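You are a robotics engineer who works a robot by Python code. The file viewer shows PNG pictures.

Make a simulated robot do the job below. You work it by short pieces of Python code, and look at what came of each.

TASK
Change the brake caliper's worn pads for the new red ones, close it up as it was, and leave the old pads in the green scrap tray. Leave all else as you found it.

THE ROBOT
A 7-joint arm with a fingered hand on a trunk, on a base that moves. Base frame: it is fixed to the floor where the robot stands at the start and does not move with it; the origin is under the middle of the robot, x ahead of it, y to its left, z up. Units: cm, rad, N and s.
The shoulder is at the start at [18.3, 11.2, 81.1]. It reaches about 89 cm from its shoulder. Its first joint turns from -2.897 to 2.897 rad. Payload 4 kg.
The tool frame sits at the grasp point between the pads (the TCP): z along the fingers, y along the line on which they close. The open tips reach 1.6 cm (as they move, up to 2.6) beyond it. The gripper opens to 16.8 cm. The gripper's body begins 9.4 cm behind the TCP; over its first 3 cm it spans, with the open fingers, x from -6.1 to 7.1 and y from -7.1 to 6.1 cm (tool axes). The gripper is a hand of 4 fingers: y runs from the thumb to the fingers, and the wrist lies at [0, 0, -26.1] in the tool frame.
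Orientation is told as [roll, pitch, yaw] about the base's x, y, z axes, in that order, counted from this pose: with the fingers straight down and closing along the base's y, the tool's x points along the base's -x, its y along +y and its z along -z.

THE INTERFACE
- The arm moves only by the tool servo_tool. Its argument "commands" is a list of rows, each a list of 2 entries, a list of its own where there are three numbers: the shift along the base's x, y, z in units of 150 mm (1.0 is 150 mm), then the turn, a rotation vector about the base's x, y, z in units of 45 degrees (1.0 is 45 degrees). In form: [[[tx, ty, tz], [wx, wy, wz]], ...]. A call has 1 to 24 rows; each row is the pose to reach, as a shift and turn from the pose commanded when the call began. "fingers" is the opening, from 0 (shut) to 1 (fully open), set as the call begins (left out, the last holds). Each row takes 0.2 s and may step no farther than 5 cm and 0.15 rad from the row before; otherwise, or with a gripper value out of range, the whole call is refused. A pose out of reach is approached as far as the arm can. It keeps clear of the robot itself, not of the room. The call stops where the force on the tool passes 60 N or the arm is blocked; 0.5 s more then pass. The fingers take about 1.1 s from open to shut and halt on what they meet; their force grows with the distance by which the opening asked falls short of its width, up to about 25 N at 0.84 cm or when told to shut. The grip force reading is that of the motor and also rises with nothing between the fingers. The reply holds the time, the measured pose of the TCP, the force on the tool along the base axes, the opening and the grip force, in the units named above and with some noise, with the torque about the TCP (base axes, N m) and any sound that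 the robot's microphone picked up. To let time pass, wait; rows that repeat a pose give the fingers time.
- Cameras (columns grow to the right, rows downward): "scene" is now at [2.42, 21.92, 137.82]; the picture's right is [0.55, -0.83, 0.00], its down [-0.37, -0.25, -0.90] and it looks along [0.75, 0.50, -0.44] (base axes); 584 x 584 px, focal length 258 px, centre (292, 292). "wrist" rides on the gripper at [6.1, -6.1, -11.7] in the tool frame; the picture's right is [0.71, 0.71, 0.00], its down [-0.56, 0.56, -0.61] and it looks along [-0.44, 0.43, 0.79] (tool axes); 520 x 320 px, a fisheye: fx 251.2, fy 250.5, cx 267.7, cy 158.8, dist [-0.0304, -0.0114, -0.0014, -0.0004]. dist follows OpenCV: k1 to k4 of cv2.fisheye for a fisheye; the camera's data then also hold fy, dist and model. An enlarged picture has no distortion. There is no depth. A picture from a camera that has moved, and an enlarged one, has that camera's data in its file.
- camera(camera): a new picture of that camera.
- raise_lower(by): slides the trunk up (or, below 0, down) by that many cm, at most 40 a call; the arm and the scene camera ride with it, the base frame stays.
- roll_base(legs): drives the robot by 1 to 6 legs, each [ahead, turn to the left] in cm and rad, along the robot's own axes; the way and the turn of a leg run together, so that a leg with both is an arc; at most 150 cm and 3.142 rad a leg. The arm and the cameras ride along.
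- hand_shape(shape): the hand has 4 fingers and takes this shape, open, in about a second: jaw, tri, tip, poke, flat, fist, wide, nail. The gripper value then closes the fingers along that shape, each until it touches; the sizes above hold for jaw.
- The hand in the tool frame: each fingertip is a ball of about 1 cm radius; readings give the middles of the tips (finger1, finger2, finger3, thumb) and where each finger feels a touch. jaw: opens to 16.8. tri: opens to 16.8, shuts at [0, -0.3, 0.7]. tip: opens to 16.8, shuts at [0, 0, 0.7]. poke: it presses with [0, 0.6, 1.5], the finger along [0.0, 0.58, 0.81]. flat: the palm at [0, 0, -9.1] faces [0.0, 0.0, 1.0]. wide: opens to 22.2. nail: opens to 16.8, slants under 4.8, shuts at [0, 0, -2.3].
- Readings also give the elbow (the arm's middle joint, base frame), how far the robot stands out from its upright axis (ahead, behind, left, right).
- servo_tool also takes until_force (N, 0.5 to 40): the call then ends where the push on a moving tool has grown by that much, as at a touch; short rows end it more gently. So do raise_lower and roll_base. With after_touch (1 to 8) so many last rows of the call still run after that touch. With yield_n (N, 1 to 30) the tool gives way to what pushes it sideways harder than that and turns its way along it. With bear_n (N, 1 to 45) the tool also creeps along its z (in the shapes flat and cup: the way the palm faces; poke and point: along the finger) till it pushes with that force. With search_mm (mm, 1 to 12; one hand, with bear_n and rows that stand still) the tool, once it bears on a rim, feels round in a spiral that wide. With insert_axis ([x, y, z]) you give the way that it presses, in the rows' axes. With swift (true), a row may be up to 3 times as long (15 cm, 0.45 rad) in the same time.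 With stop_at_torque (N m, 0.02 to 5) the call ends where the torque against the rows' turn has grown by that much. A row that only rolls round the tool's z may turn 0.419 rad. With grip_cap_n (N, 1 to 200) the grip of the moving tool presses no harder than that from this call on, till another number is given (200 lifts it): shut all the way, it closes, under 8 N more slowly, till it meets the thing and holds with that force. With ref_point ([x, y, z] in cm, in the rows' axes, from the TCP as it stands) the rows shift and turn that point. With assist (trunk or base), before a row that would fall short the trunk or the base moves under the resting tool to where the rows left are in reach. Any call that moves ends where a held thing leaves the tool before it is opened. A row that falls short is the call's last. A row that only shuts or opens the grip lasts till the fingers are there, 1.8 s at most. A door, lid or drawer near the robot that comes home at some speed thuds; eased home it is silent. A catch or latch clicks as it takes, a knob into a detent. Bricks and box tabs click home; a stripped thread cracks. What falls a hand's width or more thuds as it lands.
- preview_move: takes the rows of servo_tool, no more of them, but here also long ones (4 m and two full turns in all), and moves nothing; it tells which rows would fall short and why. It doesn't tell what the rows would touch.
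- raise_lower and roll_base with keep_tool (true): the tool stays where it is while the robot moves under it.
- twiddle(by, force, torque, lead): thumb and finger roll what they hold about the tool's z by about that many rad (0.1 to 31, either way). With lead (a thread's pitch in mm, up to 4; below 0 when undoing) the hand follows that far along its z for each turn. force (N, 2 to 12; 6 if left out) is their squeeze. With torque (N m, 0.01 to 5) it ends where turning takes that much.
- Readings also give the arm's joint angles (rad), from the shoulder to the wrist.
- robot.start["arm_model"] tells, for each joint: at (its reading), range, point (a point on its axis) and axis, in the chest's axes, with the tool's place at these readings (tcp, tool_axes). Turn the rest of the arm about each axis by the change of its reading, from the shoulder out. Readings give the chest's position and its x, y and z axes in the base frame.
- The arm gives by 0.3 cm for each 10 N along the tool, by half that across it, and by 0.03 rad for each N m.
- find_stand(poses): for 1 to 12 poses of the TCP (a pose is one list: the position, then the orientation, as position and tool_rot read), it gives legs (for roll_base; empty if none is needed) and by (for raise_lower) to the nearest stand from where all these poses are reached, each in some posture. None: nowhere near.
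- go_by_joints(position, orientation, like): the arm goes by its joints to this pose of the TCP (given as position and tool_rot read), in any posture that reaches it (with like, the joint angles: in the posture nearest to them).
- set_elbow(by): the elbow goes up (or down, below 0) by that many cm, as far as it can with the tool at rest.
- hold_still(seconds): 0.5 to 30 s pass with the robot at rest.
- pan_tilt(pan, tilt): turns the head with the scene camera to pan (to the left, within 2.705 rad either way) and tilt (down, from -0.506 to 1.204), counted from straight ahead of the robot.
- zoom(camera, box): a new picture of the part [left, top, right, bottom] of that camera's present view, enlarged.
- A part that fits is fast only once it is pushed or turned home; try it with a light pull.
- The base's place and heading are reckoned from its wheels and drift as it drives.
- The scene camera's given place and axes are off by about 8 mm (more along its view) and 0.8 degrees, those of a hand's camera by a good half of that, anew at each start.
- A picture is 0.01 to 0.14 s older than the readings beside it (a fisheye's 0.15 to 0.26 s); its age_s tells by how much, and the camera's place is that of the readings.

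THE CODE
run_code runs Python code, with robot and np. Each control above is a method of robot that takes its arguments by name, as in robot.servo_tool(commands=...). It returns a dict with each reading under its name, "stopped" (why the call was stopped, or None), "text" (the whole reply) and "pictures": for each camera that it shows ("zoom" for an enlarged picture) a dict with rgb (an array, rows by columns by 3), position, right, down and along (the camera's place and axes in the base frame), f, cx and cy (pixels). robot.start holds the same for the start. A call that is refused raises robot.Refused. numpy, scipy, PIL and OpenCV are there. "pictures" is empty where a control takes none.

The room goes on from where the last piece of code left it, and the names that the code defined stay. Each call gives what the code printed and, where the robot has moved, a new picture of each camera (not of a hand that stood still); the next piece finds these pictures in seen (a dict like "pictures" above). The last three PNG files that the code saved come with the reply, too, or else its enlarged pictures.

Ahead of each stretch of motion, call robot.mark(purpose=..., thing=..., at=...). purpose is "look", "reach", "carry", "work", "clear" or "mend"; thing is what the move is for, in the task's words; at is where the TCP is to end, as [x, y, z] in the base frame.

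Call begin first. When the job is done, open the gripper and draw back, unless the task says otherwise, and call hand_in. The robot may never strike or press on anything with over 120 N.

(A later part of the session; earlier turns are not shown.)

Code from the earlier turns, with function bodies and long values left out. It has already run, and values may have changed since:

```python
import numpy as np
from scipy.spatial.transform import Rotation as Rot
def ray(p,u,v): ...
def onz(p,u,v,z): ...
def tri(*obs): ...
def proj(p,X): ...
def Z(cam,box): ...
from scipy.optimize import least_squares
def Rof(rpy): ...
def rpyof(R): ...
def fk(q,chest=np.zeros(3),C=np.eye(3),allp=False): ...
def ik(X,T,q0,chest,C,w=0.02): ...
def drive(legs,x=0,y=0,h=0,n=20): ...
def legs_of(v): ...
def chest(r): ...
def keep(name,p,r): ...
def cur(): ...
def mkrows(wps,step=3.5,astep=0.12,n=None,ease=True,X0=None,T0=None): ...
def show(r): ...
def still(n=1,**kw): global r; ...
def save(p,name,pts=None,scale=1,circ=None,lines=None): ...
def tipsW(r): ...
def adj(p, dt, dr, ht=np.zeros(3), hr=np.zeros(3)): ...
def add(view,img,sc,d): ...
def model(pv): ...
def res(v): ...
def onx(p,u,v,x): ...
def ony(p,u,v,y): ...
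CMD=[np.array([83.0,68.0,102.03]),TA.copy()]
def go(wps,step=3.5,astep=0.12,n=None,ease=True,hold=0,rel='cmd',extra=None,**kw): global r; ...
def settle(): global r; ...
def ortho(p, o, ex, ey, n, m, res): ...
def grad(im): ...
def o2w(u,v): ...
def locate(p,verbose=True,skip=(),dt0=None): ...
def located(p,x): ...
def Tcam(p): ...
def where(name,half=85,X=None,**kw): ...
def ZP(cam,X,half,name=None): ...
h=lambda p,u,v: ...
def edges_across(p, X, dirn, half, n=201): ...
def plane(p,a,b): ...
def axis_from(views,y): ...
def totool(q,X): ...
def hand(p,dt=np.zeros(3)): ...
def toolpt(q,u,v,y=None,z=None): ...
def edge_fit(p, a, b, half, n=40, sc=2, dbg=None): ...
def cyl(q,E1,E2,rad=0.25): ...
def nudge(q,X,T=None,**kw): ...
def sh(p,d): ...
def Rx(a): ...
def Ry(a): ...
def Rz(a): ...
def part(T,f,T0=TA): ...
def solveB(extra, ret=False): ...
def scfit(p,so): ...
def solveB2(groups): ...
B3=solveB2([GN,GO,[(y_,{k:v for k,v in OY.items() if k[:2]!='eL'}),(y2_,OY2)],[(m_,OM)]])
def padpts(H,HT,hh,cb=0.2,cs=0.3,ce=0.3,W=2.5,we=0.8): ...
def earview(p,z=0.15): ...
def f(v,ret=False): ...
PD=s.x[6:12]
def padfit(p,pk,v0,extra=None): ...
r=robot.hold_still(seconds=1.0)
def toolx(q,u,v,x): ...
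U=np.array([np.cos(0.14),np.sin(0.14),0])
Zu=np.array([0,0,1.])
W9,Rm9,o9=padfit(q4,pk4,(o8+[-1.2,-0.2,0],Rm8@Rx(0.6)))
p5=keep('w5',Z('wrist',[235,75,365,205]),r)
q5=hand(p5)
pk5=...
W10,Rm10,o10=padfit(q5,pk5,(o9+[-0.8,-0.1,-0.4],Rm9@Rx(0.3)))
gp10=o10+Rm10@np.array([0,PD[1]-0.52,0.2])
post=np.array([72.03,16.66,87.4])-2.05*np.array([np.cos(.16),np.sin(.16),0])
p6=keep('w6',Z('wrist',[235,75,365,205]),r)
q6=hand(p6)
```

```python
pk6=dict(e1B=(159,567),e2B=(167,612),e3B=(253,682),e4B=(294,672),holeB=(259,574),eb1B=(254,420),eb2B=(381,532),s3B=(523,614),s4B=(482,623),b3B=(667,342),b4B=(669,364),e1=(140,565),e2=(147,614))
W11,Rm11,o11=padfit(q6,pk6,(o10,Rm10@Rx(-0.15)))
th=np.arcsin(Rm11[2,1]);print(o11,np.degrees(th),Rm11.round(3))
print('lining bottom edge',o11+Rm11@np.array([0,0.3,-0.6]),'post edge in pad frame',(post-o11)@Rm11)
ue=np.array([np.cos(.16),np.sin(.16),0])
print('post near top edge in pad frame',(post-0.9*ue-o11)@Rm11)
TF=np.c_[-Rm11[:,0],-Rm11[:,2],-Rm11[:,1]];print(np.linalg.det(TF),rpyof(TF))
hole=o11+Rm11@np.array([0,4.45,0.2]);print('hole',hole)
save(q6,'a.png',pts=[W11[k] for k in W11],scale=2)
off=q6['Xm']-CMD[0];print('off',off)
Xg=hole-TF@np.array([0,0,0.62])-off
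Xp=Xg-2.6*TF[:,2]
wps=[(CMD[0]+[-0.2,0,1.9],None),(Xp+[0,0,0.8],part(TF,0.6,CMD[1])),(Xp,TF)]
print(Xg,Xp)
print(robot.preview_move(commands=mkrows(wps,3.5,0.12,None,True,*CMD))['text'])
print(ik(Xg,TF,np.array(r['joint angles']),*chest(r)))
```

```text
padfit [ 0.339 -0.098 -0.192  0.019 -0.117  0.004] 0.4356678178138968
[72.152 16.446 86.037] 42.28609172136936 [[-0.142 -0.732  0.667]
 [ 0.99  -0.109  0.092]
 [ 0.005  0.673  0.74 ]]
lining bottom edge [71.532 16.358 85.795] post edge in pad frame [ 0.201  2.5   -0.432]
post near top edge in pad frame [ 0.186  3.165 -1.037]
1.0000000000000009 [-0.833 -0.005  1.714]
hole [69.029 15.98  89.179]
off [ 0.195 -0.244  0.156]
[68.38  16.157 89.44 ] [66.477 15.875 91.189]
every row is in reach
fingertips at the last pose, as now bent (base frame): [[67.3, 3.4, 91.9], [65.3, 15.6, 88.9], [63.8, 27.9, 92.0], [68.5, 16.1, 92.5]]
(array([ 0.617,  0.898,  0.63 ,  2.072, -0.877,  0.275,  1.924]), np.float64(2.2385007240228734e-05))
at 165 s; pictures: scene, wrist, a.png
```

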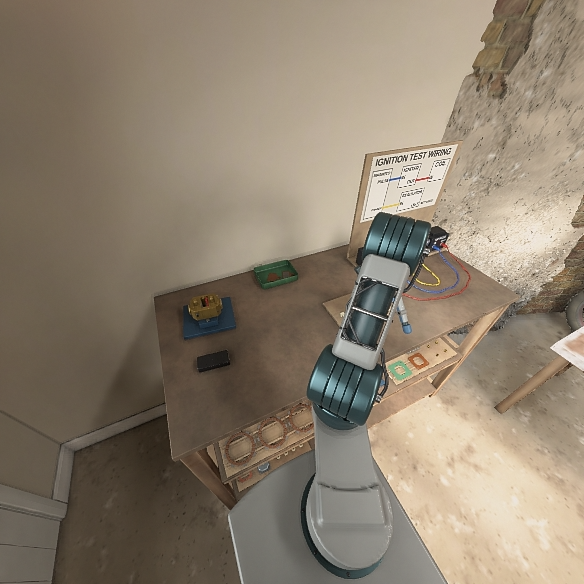

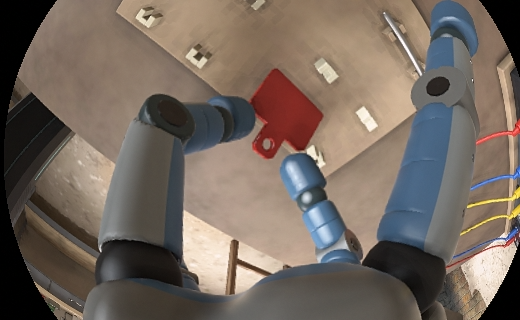

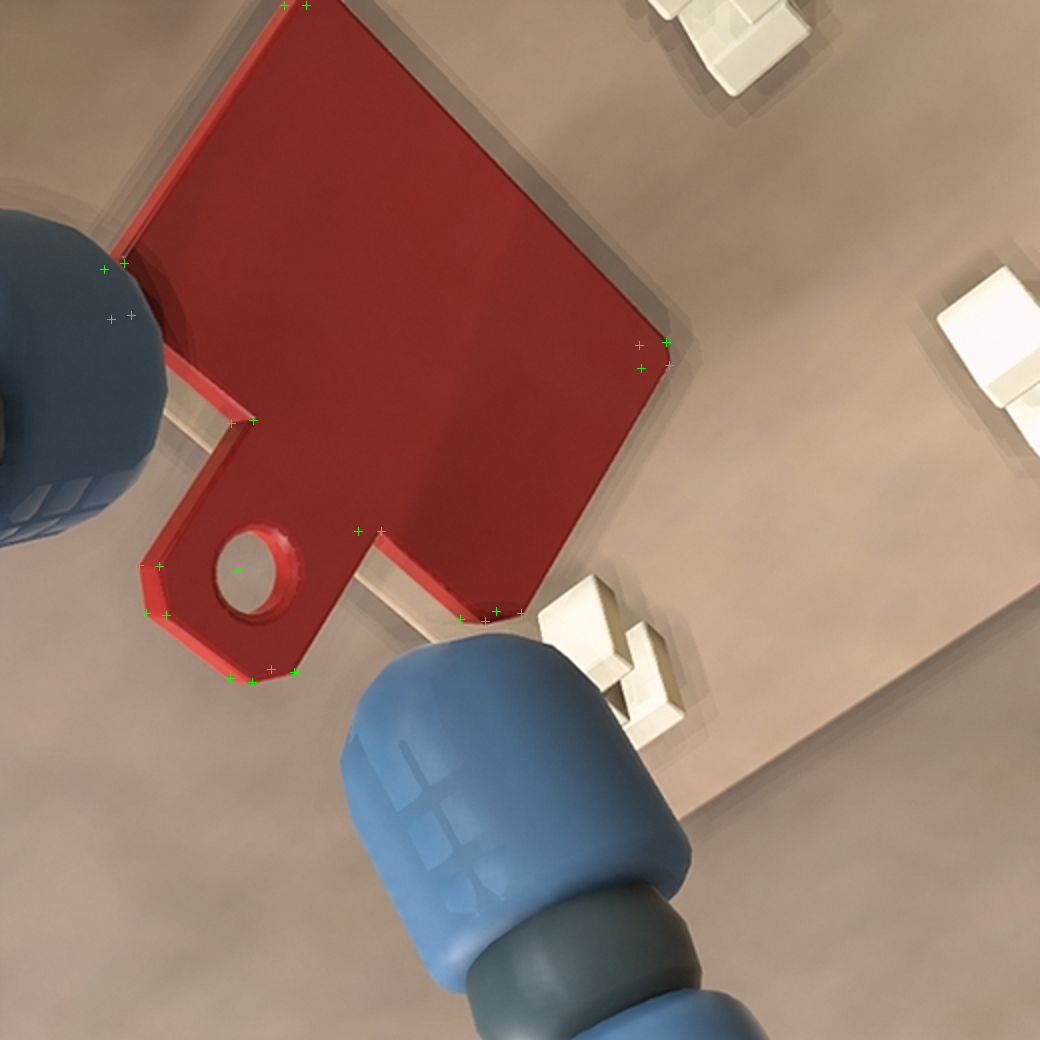

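```python
def sweep(rows,pts,X0=None,T0=None):
    X0=CMD[0] if X0 is None else X0;T0=CMD[1] if T0 is None else T0
    out=[]
    for a,b in rows:
        X=X0+15*np.array(a);T=Rot.from_rotvec(np.array(b)*np.pi/4).as_matrix()@T0
        out.append(X+np.array(pts)@T.T)
    return np.array(out)
pts=[[12.3,0,-1],[-12.3,0,-1],[0,1.85,0.7],[0,-1.85,0.7],[0,5.4,-4.5]]
yawF=rpyof(TF)[2];tilt=rpyof(TF)[0]
def TT(f,g): return Rof([tilt*g,0,-3.007+f*((yawF-2*np.pi)+3.007)])
Xp=Xg-2.4*TF[:,2]
wps=[(CMD[0]+[-0.2,0,1.7],TT(0.05,0)),(Xp+[0.9,0.1,1.6],TT(0.55,0.45)),(Xp,TF)]
rows=mkrows(wps,3.5,0.125,None,True,*CMD);S=sweep(rows,pts)
for s in S: print(s.round(1).tolist())
print(robot.preview_move(commands=rows)['text'])
```

```text
[[81.3, 17.1, 93.2], [56.7, 15.7, 93.2], [69.1, 14.6, 91.5], [68.9, 18.3, 91.5], [69.3, 11.0, 96.7]]
[[81.1, 16.2, 93.4], [56.5, 16.6, 93.3], [68.8, 14.6, 91.6], [68.9, 18.3, 91.6], [68.7, 11.0, 96.8]]
[[80.9, 15.1, 93.6], [56.4, 17.6, 93.3], [68.5, 14.6, 91.7], [68.9, 18.2, 91.8], [68.1, 10.9, 96.8]]
[[80.5, 13.9, 93.7], [56.4, 18.6, 93.3], [68.1, 14.6, 91.7], [68.8, 18.2, 91.9], [67.3, 10.8, 96.7]]
[[80.0, 12.7, 93.8], [56.4, 19.7, 93.3], [67.8, 14.6, 91.7], [68.8, 18.1, 92.1], [66.5, 10.7, 96.5]]
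[[79.4, 11.4, 93.9], [56.6, 20.7, 93.3], [67.5, 14.6, 91.6], [68.8, 18.0, 92.2], [65.7, 10.6, 96.2]]
[[78.7, 10.2, 93.9], [56.9, 21.7, 93.3], [67.2, 14.7, 91.5], [68.8, 17.9, 92.4], [64.9, 10.6, 95.8]]
[[77.8, 9.0, 93.8], [57.3, 22.6, 93.4], [66.9, 14.7, 91.4], [68.8, 17.7, 92.5], [64.1, 10.7, 95.4]]
[[76.9, 8.0, 93.6], [57.8, 23.5, 93.5], [66.6, 14.8, 91.4], [68.8, 17.5, 92.6], [63.4, 10.9, 95.0]]
[[75.9, 7.0, 93.5], [58.4, 24.4, 93.6], [66.4, 15.0, 91.3], [68.8, 17.4, 92.7], [62.7, 11.2, 94.6]]
[[74.8, 6.2, 93.4], [59.1, 25.1, 93.5], [66.2, 15.1, 91.1], [68.8, 17.2, 92.7], [62.0, 11.6, 94.2]]
[[73.7, 5.5, 93.2], [59.8, 25.8, 93.4], [66.1, 15.2, 90.9], [68.8, 17.1, 92.7], [61.5, 12.0, 93.7]]
[[72.6, 4.9, 93.0], [60.5, 26.4, 93.1], [66.0, 15.4, 90.6], [68.7, 16.9, 92.6], [60.9, 12.5, 93.1]]
[[71.5, 4.5, 92.8], [61.3, 26.9, 92.8], [65.9, 15.5, 90.3], [68.7, 16.7, 92.5], [60.5, 13.0, 92.4]]
[[70.4, 4.1, 92.5], [62.1, 27.3, 92.5], [65.9, 15.6, 90.0], [68.6, 16.5, 92.4], [60.2, 13.5, 91.8]]
[[69.4, 3.9, 92.3], [62.8, 27.6, 92.2], [65.9, 15.7, 89.7], [68.5, 16.4, 92.2], [60.0, 14.0, 91.2]]
[[68.4, 3.7, 92.0], [63.5, 27.8, 92.0], [65.9, 15.7, 89.5], [68.4, 16.3, 92.1], [59.8, 14.5, 90.6]]
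[[67.6, 3.6, 91.7], [64.1, 28.0, 91.8], [65.9, 15.8, 89.2], [68.4, 16.1, 92.0], [59.7, 14.9, 90.1]]
every row is in reach
fingertips at the last pose, as now bent (base frame): [[67.5, 3.4, 91.8], [65.5, 15.6, 88.8], [63.9, 27.9, 91.9], [68.7, 16.1, 92.3]]
at 165 s; pictures: scene, wrist
```

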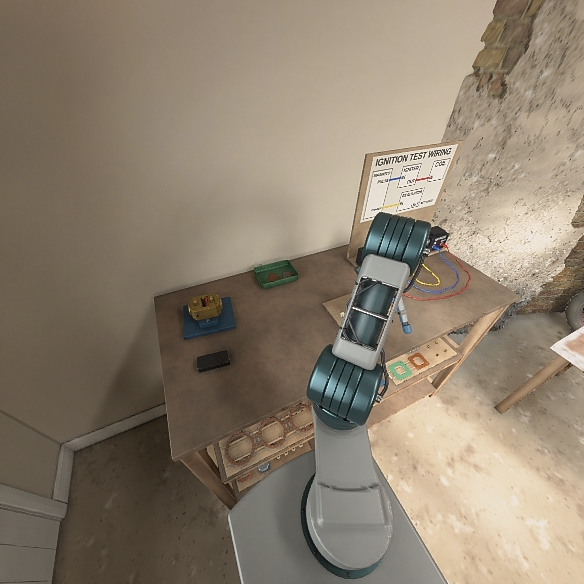

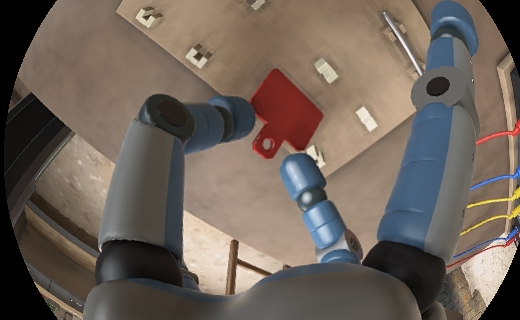

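```python
pw=hand(robot.camera(camera='wrist')['pictures']['wrist'])
ob=[onz(pw,u,v,z) for (u,v) in [(480,158),(480,192),(470,218),(497,85)] for z in (85.4,90)]
print(np.round(ob,1))
assert min(np.linalg.norm(np.array(ob)[:,None,:2]-S[None,:,0,:2],axis=2).min(1))>4
robot.mark(purpose="mend",thing="new red pad (left)",at=Xg.round(2).tolist())
wps=[(CMD[0]+[-0.2,0,2.0],TT(0.03,0)),(Xp+[0.9,0.1,1.9],TT(0.55,0.45)),(Xp,TF)]
go(wps,3.5,0.125,fingers=0.12)
settle()
p7=keep('w7',Z('wrist',[225,75,355,205]),r);q7=hand(p7);save(q7,'a.png',pts=[W11[k] for k in W11],scale=2);print(q7['Xm'],CMD[0])
```

```text
[[ 86.8  -2.3  85.4]
 [ 83.5   4.6  90. ]
 [ 87.  -10.   85.4]
 [ 83.6  -0.9  90. ]
 [ 85.1 -16.1  85.4]
 [ 82.2  -5.4  90. ]
 [ 90.8   6.4  85.4]
 [ 86.3  10.9  90. ]]
clock: 169.4 | position: [66.6, 15.73, 90.99] | tool_rot: [-0.829, 0.001, 1.719] | contact_force: [-0.3, 0.9, -0.6] | wrist_torque: [-0.01, 0.0, -0.01] | grip_width: 1.86 | grasp_force: 0.1 | fingertips: [[12.39, 0.03, -1.22], [-0.04, 1.94, 0.73], [-12.39, -0.05, -1.29], [-0.01, -1.95, 0.65]] | joint angles: [0.569, 1.018, 0.599, 2.051, -0.906, 0.36, 1.92] | joints allow a turn about the tool's z of: [1.047, -5.76] | trunk travel left (down, up): [-58.3, 0.7] | chest position: [17.66, 51.87, 109.88] | STOPPED: None
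clock: 169.9 | position: [66.58, 15.74, 91.03] | tool_rot: [-0.829, 0.001, 1.719] | contact_force: [0.1, -0.1, -0.1] | mean force: [0.29, 0.13, 0.37] | wrist_torque: [0.01, -0.02, -0.03] | grip_width: 1.86 | grasp_force: 0.0 | fingertips: [[12.39, 0.03, -1.22], [-0.04, 1.94, 0.73], [-12.39, -0.05, -1.29], [-0.01, -1.95, 0.65]] | joint angles: [0.569, 1.018, 0.597, 2.051, -0.906, 0.36, 1.92] | trunk travel left (down, up): [-58.3, 0.7] | chest position: [17.65, 51.88, 109.88] | STOPPED: None
[66.411 15.764 91.132] [66.623 15.897 91.055]
at 170 s; pictures: scene, wrist, a.png
```

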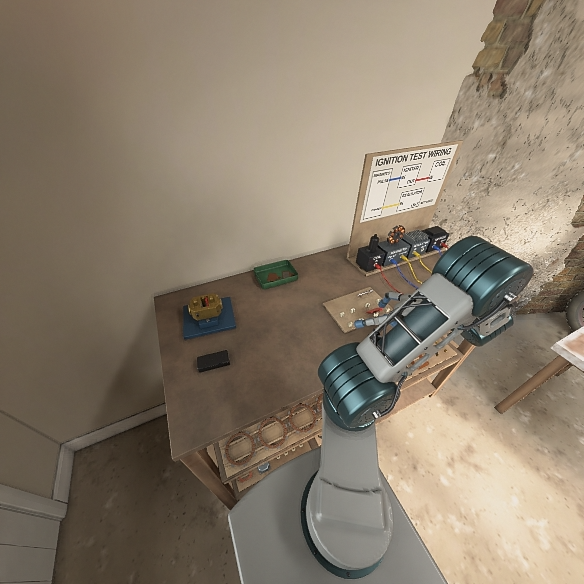

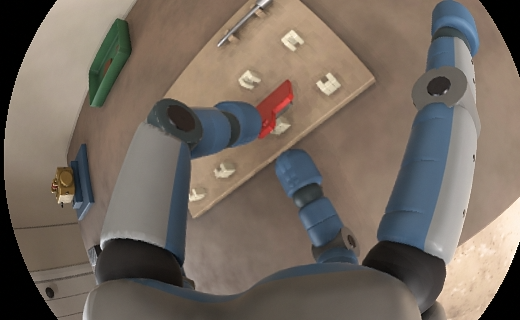

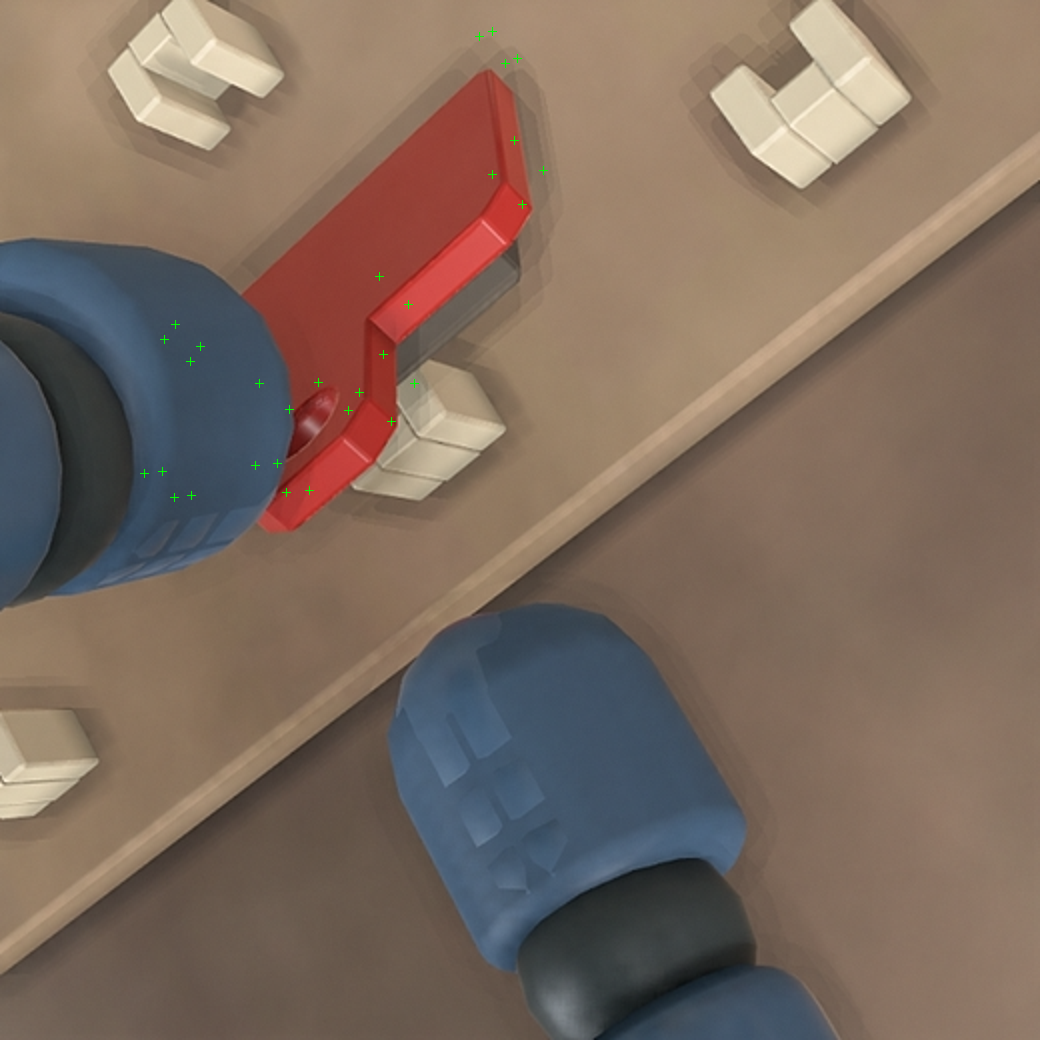

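```python
pk7=dict(b3B=(488,70),s3B=(505,184),s4B=(483,216),eb2B=(370,319),e4B=(364,401),e3B=(343,436),s3=(531,208),s4=(510,243),eb2=(396,344),e4=(396,428),e3=(374,461),e2=(291,530))
Wa,Rma,oa=padfit(q7,pk7,(o11,Rm11),extra=lambda v,W,Rm:100*v[3:6])
ha=oa+Rma@np.array([0,4.45,0.2]);print('single',ha,totool(q7,ha))
def padfit2(views,v0,sig=0.15,wr=0):
    n=len(views)
    def f(v,ret=False):
        Rm=Rot.from_rotvec(v[3:6]).as_matrix()@v0[1];o=v0[0]+v[:3];pts=padpts(*PD);W_={}
        for k,(a,h_) in pts.items():
            W_[k]=o+Rm@np.array([a,h_,0]);W_[k+'B']=o+Rm@np.array([a,h_,0.4])
        if ret: return W_,Rm,o
        out=[wr*v[3:6]]
        for i,(p,pk) in enumerate(views):
            d=v[6+3*i:9+3*i] if i<n-1 else np.zeros(3)
            out+=[proj(p,W_[k]+d)[0]-np.array(uv)/2 for k,uv in pk.items()]+[d/sig]
        return np.concatenate(out)
    s=least_squares(f,np.zeros(3+3*n),loss='soft_l1');print('padfit2',s.x.round(3),np.abs(s.fun).mean());return f(s.x,True)
Wb,Rmb,ob=padfit2([(q6,pk6),(q7,pk7)],(o11,Rm11))
hb=ob+Rmb@np.array([0,4.45,0.2]);print('two',hb,totool(q7,hb),(q7['Tm'].T@Rmb).round(3))
save(q7,'a.png',pts=[Wb[k] for k in Wb],scale=2)
ps=ZP('scene',hb,24,'s7');save(ps,'b.png',scale=2)
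```

```text
padfit [-0.311  0.131  0.024 -0.023  0.013 -0.019] 1.1189124802867458
single [68.751 16.242 89.251] [-0.132 -0.224  3.028]
padfit2 [-0.384  0.164  0.182 -0.002  0.014 -0.007  0.397 -0.122 -0.101] 0.8413873715588985
two [68.687 16.175 89.407] [-0.075 -0.29   2.869] [[-1.    -0.005  0.01 ]
 [-0.01  -0.011 -1.   ]
 [ 0.005 -1.     0.011]]
at 170 s; pictures: a.png, b.png
```

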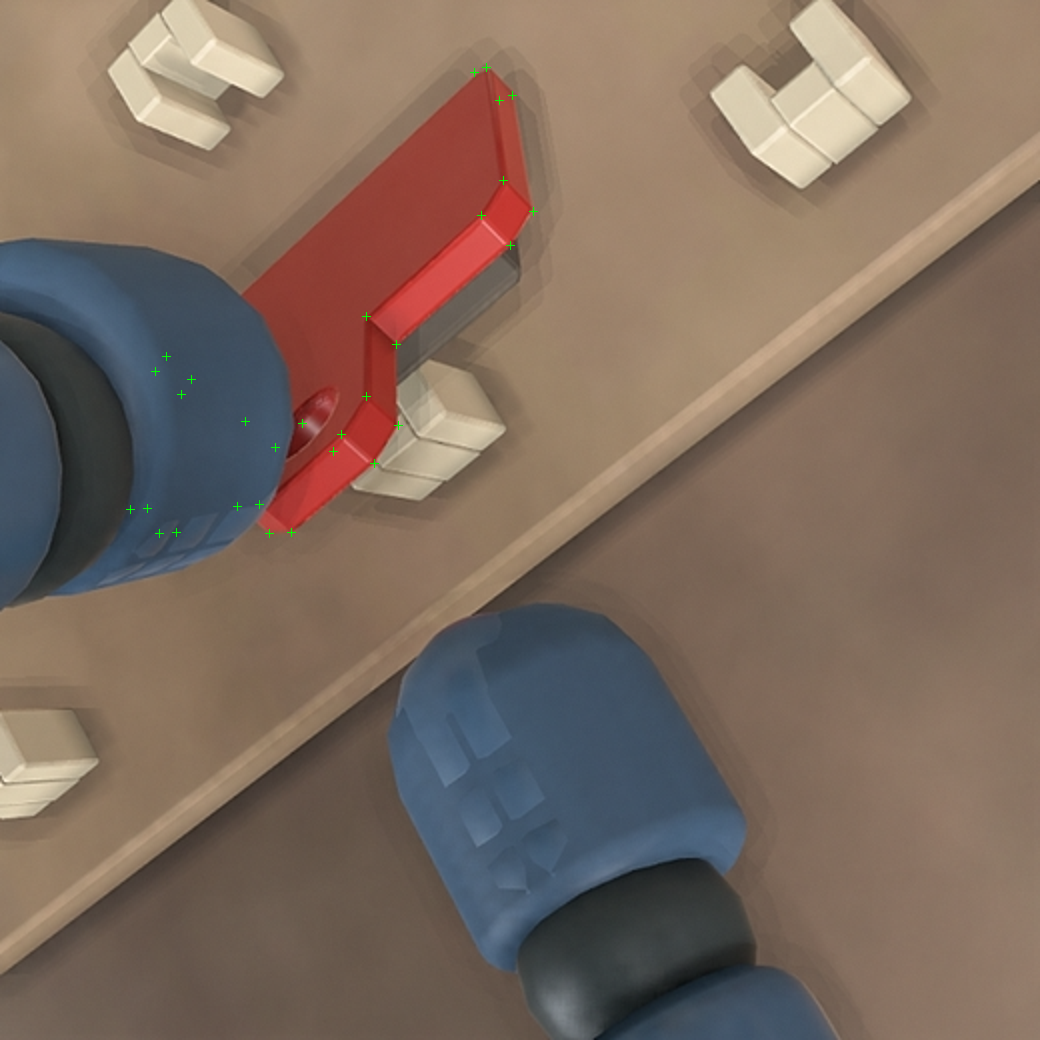

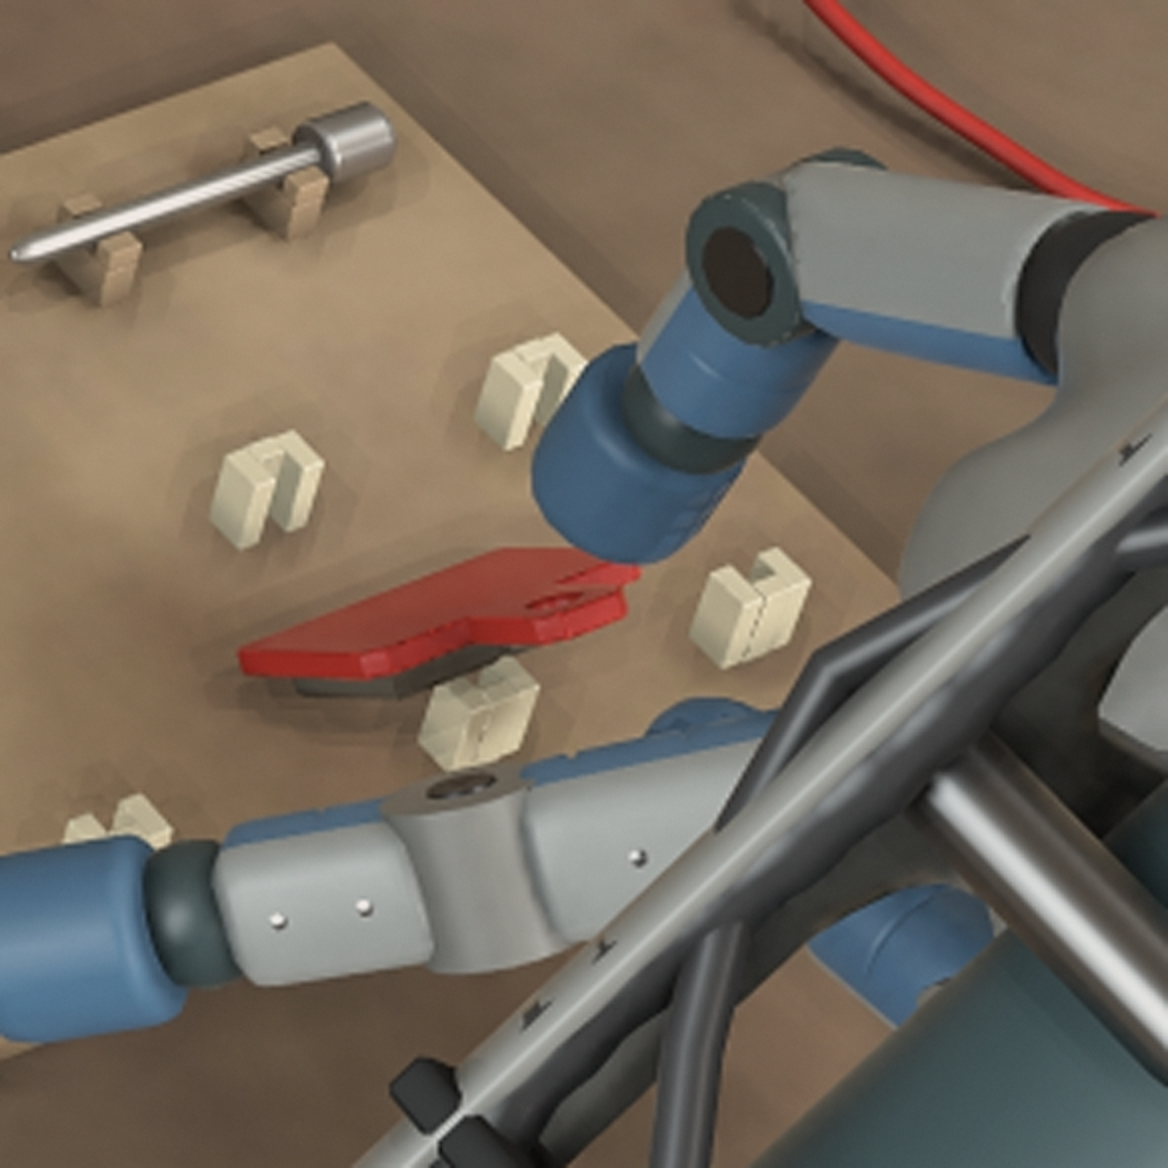

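```python
d=q7['Tm']@np.array([-0.08,-0.24,2.27])
go([(CMD[0]+d,None)],step=1.0,until_force=3)
settle()
p8=keep('w8',Z('wrist',[235,75,355,195]),r);q8=hand(p8);save(q8,'a.png',pts=[Wb[k] for k in Wb],scale=2);print(q8['Xm'],CMD[0],totool(q8,hb))
ps=ZP('scene',hb,24,'s8');save(ps,'b.png',scale=2)
```

```text
clock: 171.2 | position: [68.38, 16.07, 89.65] | tool_rot: [-0.829, 0.001, 1.719] | contact_force: [-0.9, 0.1, -0.1] | wrist_torque: [0.02, 0.01, 0.01] | grip_width: 1.86 | grasp_force: 0.1 | fingertips: [[12.39, 0.03, -1.22], [-0.04, 1.94, 0.73], [-12.39, -0.05, -1.29], [-0.01, -1.95, 0.65]] | joint angles: [0.546, 0.99, 0.644, 2.026, -0.887, 0.312, 1.93] | joints allow a turn about the tool's z of: [1.047, -5.76] | trunk travel left (down, up): [-58.3, 0.7] | chest position: [17.66, 51.89, 109.88] | STOPPED: None
clock: 171.8 | position: [68.36, 16.06, 89.65] | tool_rot: [-0.829, 0.001, 1.719] | contact_force: [0.8, -0.2, 0.3] | mean force: [0.23, 0.15, -0.13] | wrist_torque: [0.04, 0.02, 0.01] | grip_width: 1.86 | grasp_force: 0.1 | fingertips: [[12.39, 0.03, -1.22], [-0.04, 1.94, 0.73], [-12.39, -0.05, -1.29], [-0.01, -1.95, 0.65]] | joint angles: [0.546, 0.991, 0.644, 2.026, -0.887, 0.312, 1.93] | trunk travel left (down, up): [-58.3, 0.7] | chest position: [17.65, 51.88, 109.88] | STOPPED: None
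[68.097 16.014 89.955] [68.428 16.243 89.698] [-0.074 -0.006  0.818]
at 172 s; pictures: scene, wrist, a.png, b.png
```

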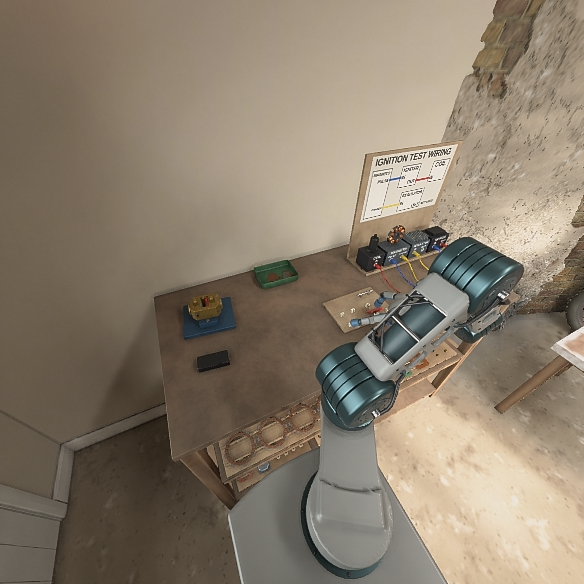

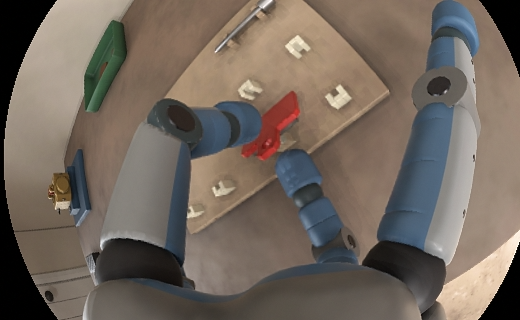

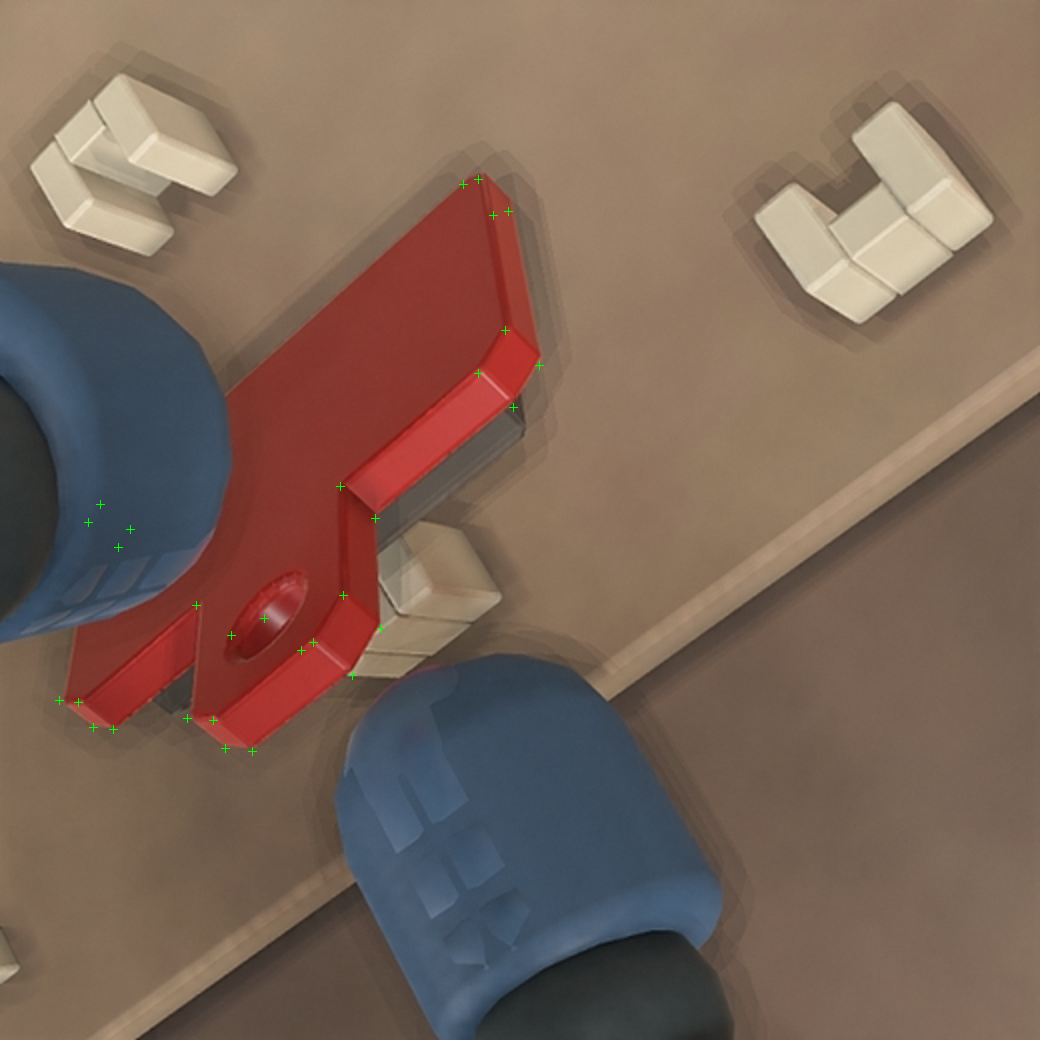

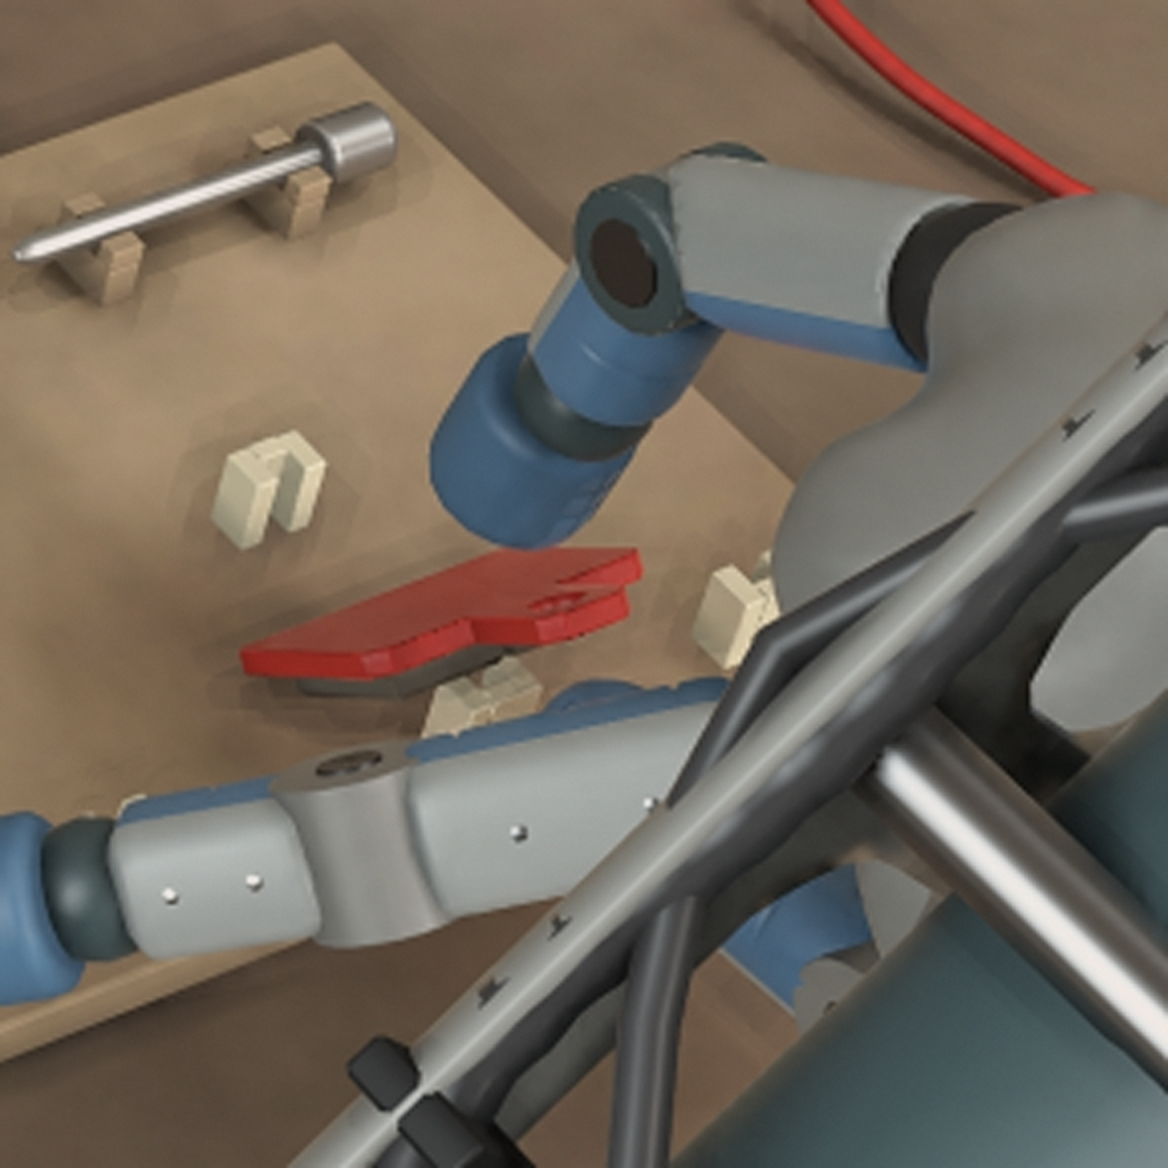

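```python
pk8=dict(b3B=(479,174),s3B=(509,329),s4B=(482,372),eb2B=(345,486),e4B=(345,594),e3B=(316,641),s3=(541,357),s4=(513,401),eb2=(377,515),e4=(379,625),e3=(350,672),e2=(250,748),e2B=(215,717),e1B=(192,715),e1=(227,746),eb1B=(201,603),s1B=(64,700),s2B=(81,700),s2=(114,728),holeB=(266,617))
Wc,Rmc,oc=padfit(q8,pk8,(ob,Rmb),extra=lambda v,W,Rm:100*v[3:6])
hc=oc+Rmc@np.array([0,4.365,0.2]);print('hole centre in tool',totool(q8,hc),(q8['Tm'].T@Rmc).round(3))
```

```text
padfit [-0.011 -0.087  0.023 -0.012  0.003 -0.002] 0.9532365844478484
hole centre in tool [-0.032 -0.029  0.872] [[-1.    -0.014  0.004]
 [-0.004 -0.016 -1.   ]
 [ 0.014 -1.     0.016]]
at 172 s; pictures: none, as the robot has not moved
```

```python
still(1,fingers=0.0,grip_cap_n=14)
settle()
p9=keep('w9',Z('wrist',[235,75,355,195]),r);q9=hand(p9);save(q9,'a.png',scale=2)
ps=ZP('scene',hb,24,'s9');save(ps,'b.png',scale=2)
```

```text
clock: 172.8 | position: [68.38, 16.06, 89.63] | tool_rot: [-0.829, 0.001, 1.719] | contact_force: [0.1, 0.4, -0.2] | mean force: [0.33, -0.27, -0.17] | wrist_torque: [0.0, -0.01, 0.01] | grip_width: 0.0 | grasp_force: 14.2 | fingertips: [[12.3, -0.02, -1.19], [0.07, 0.91, 0.72], [-12.29, -0.04, -1.23], [0.04, -0.81, 0.63]] | touch: [-, [0.04, 0.33, 0.52], -, [0.06, -0.02, 0.63]] | joint angles: [0.546, 0.99, 0.644, 2.026, -0.887, 0.312, 1.93] | joints allow a turn about the tool's z of: [1.047, -5.76] | trunk travel left (down, up): [-58.3, 0.7] | chest position: [17.67, 51.88, 109.88] | STOPPED: None
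clock: 173.4 | position: [68.39, 16.06, 89.62] | tool_rot: [-0.829, 0.001, 1.719] | contact_force: [-0.2, -0.7, -0.2] | mean force: [-0.01, 0.39, 0.13] | wrist_torque: [0.04, 0.01, 0.0] | grip_width: 0.0 | grasp_force: 14.1 | fingertips: [[11.25, 0.04, -0.32], [0.06, 0.78, 0.59], [-11.23, 0.0, -0.33], [0.04, -0.67, 0.51]] | touch: [-, [-0.04, 0.33, 0.5], -, [-0.12, -0.03, 0.47]] | joint angles: [0.546, 0.99, 0.644, 2.025, -0.887, 0.312, 1.93] | trunk travel left (down, up): [-58.3, 0.7] | chest position: [17.66, 51.88, 109.89] | STOPPED: None
at 173 s; pictures: scene, wrist, a.png, b.png
```

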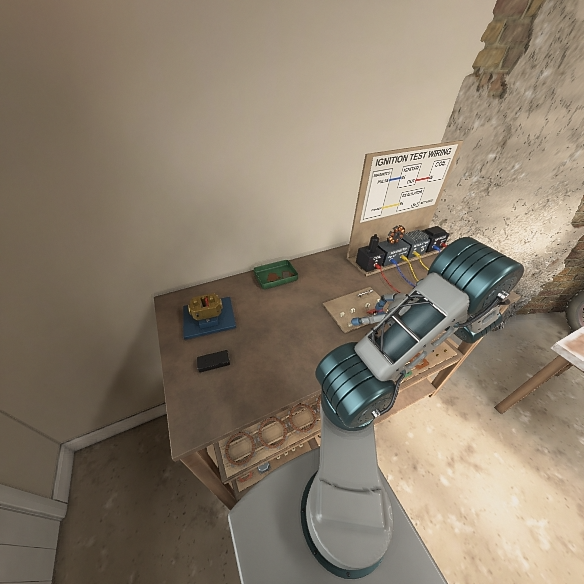

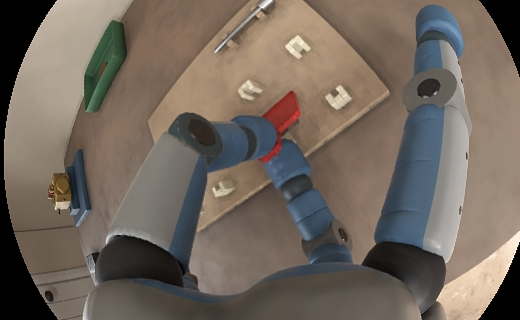

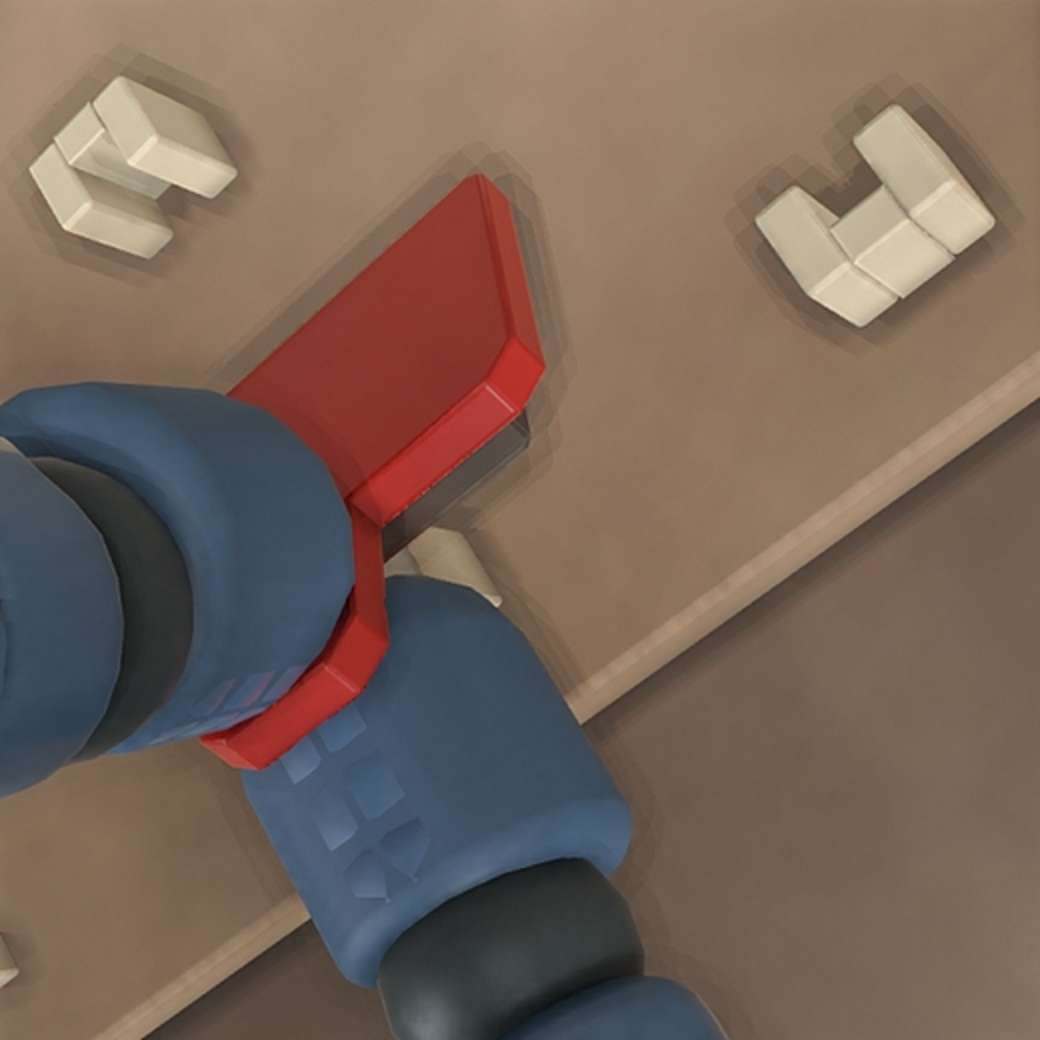

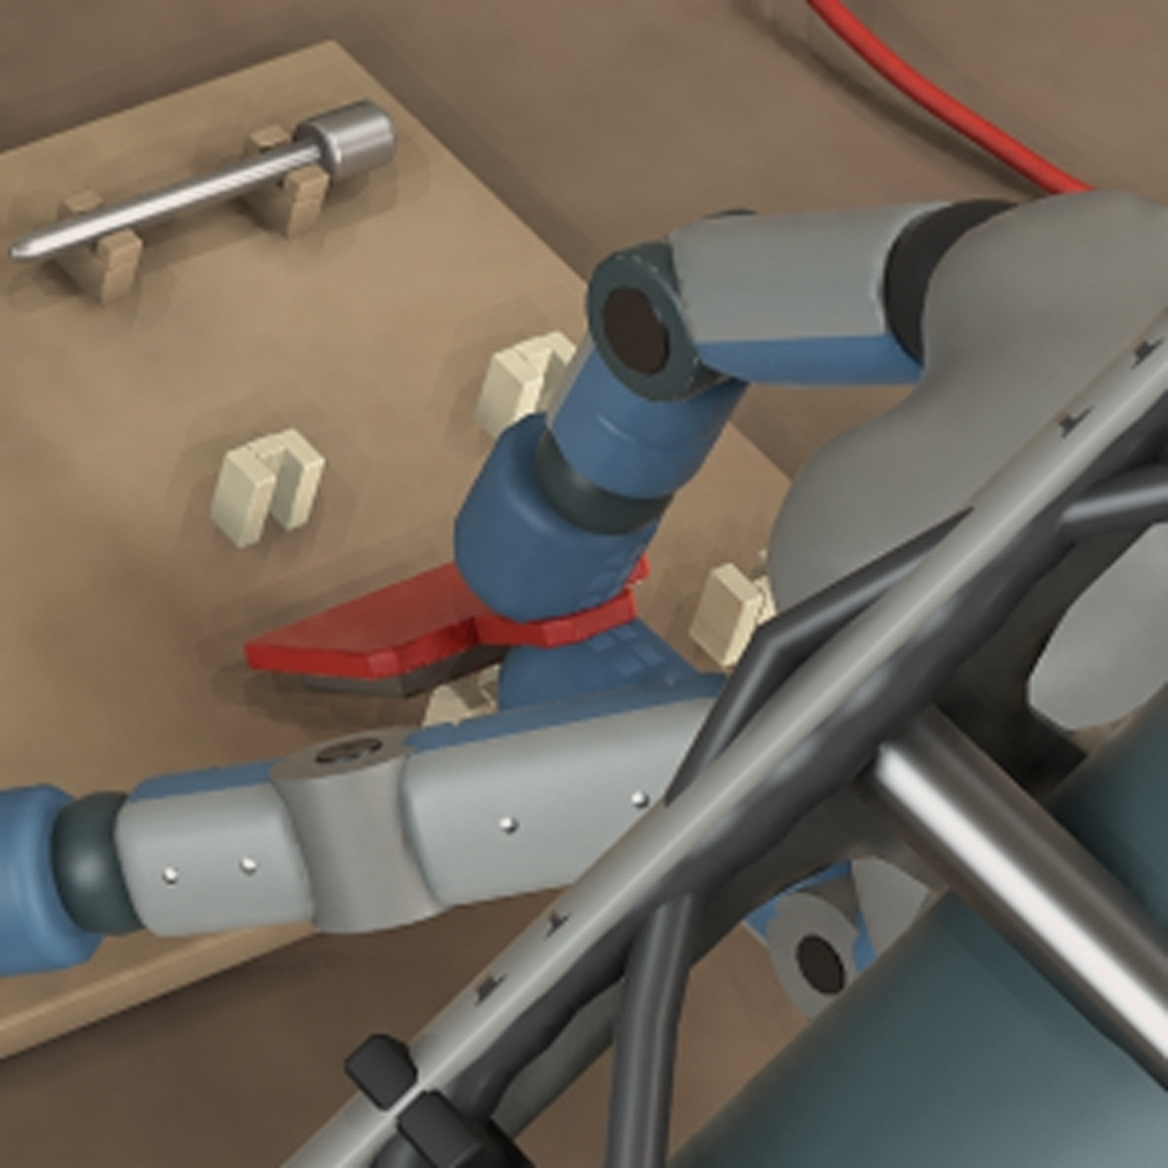

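```python
pk9=dict(b3B=(480,174),s3B=(513,336),s4B=(486,381),s3=(545,366),s4=(517,412),eb2=(381,528),e4=(388,643),e3=(360,691),e3B=(326,661),e2=(262,769),e1=(237,767),e1B=(201,739))
Wd,Rmd,od=padfit(q9,pk9,(oc,Rmc),extra=lambda v,W,Rm:100*v[3:6])
print('hole centre in tool',totool(q9,od+Rmd@np.array([0,4.365,0.2])),(q9['Tm'].T@Rmd).round(3))
X0=CMD[0].copy();rp=rpyof(CMD[1]);print(rp)
wps=[(X0+0.4*U+[0,0,1.3],Rof([rp[0]*0.85,0,rp[2]])),(X0+1.3*U+[0,0,3.3],Rof([rp[0]*0.4,0,rp[2]+0.05])),(X0+2.2*U+[0,0.5,4.8],Rof([0,0,rp[2]+0.2]))]
rows=mkrows(wps,1.2,0.1,None,True,*CMD)
S=sweep(rows,[[0,0.15,5.2],[0,0.95,4.9],[0,0.95,2.1]]);print(S.round(1).reshape(len(S),-1))
print(robot.preview_move(commands=rows)['text'])
```

```text
padfit [-0.069 -0.137  0.077 -0.038 -0.019  0.006] 1.100744659808107
hole centre in tool [-0.017  0.042  0.705] [[-0.999 -0.037 -0.029]
 [ 0.029 -0.002 -1.   ]
 [ 0.037 -0.999  0.003]]
[-0.833 -0.005  1.714]
[[72.1 16.8 86.5 71.3 16.7 86.2 69.4 16.4 88.2]
 [72.1 16.8 87.  71.3 16.6 86.7 69.5 16.4 88.8]
 [71.9 16.7 87.3 71.1 16.6 87.  69.5 16.4 89.3]
 [71.7 16.7 87.5 70.9 16.6 87.3 69.5 16.4 89.8]
 [71.5 16.7 87.7 70.7 16.6 87.6 69.5 16.4 90.2]
 [71.3 16.7 88.  70.5 16.6 88.  69.5 16.4 90.6]
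 [71.1 16.7 88.3 70.3 16.6 88.3 69.5 16.4 91. ]
 [70.9 16.8 88.6 70.1 16.6 88.7 69.6 16.5 91.4]
 [70.7 16.9 88.8 69.9 16.6 89.  69.6 16.6 91.8]
 [70.6 16.9 89.1 69.8 16.7 89.3 69.7 16.7 92.1]
 [70.5 17.  89.3 69.7 16.7 89.6 69.7 16.7 92.4]]
every row is in reach
fingertips at the last pose, as now bent (base frame): [[74.3, 6.4, 94.8], [69.8, 16.7, 93.9], [66.8, 27.5, 94.8], [71.2, 17.2, 93.9]]
at 173 s; pictures: scene, wrist
```

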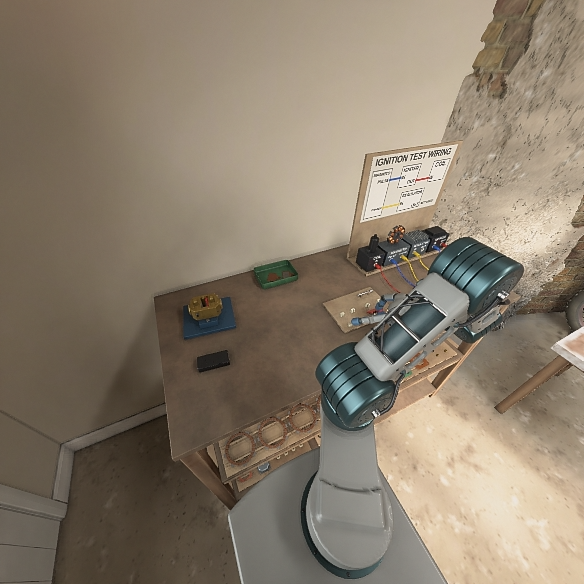

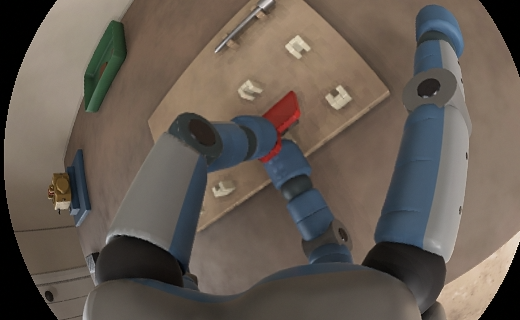

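```python
robot.mark(purpose="carry",thing="new red pad (left)",at=[87.0,74.0,96.9])
go(wps,1.2,0.1)
settle()
pa=keep('x1',Z('wrist',[235,75,355,195]),r);qa=hand(pa);save(qa,'a.png',scale=2)
```

```text
clock: 176.1 | position: [70.46, 16.76, 94.46] | tool_rot: [0.001, -0.001, 1.92] | contact_force: [-0.4, 0.6, -0.8] | wrist_torque: [0.0, 0.01, 0.01] | grip_width: 0.0 | grasp_force: 14.2 | fingertips: [[9.73, -0.06, 0.5], [0.06, 0.78, 0.59], [-9.67, 0.0, 0.43], [0.04, -0.67, 0.51]] | touch: [-, [-0.02, 0.33, 0.48], -, [-0.02, -0.14, 0.48]] | joint angles: [0.377, 0.531, 0.553, 1.492, -0.003, 1.096, 2.002] | joints allow a turn about the tool's z of: [1.047, -5.236] | trunk travel left (down, up): [-58.3, 0.7] | chest position: [17.65, 51.87, 109.88] | STOPPED: None
clock: 176.6 | position: [70.49, 16.8, 94.46] | tool_rot: [0.001, -0.001, 1.92] | contact_force: [-0.1, -0.2, -1.3] | mean force: [0.38, 0.23, -0.42] | wrist_torque: [0.01, 0.02, -0.02] | grip_width: 0.0 | grasp_force: 13.9 | fingertips: [[9.73, -0.06, 0.5], [0.06, 0.78, 0.59], [-9.67, 0.0, 0.43], [0.04, -0.67, 0.51]] | touch: [-, [0.05, 0.31, 0.47], -, [0.03, -0.16, 0.54]] | joint angles: [0.375, 0.531, 0.552, 1.492, -0.002, 1.096, 2.0] | trunk travel left (down, up): [-58.3, 0.7] | chest position: [17.66, 51.88, 109.88] | STOPPED: None
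at 177 s; pictures: scene, wrist, a.png
```

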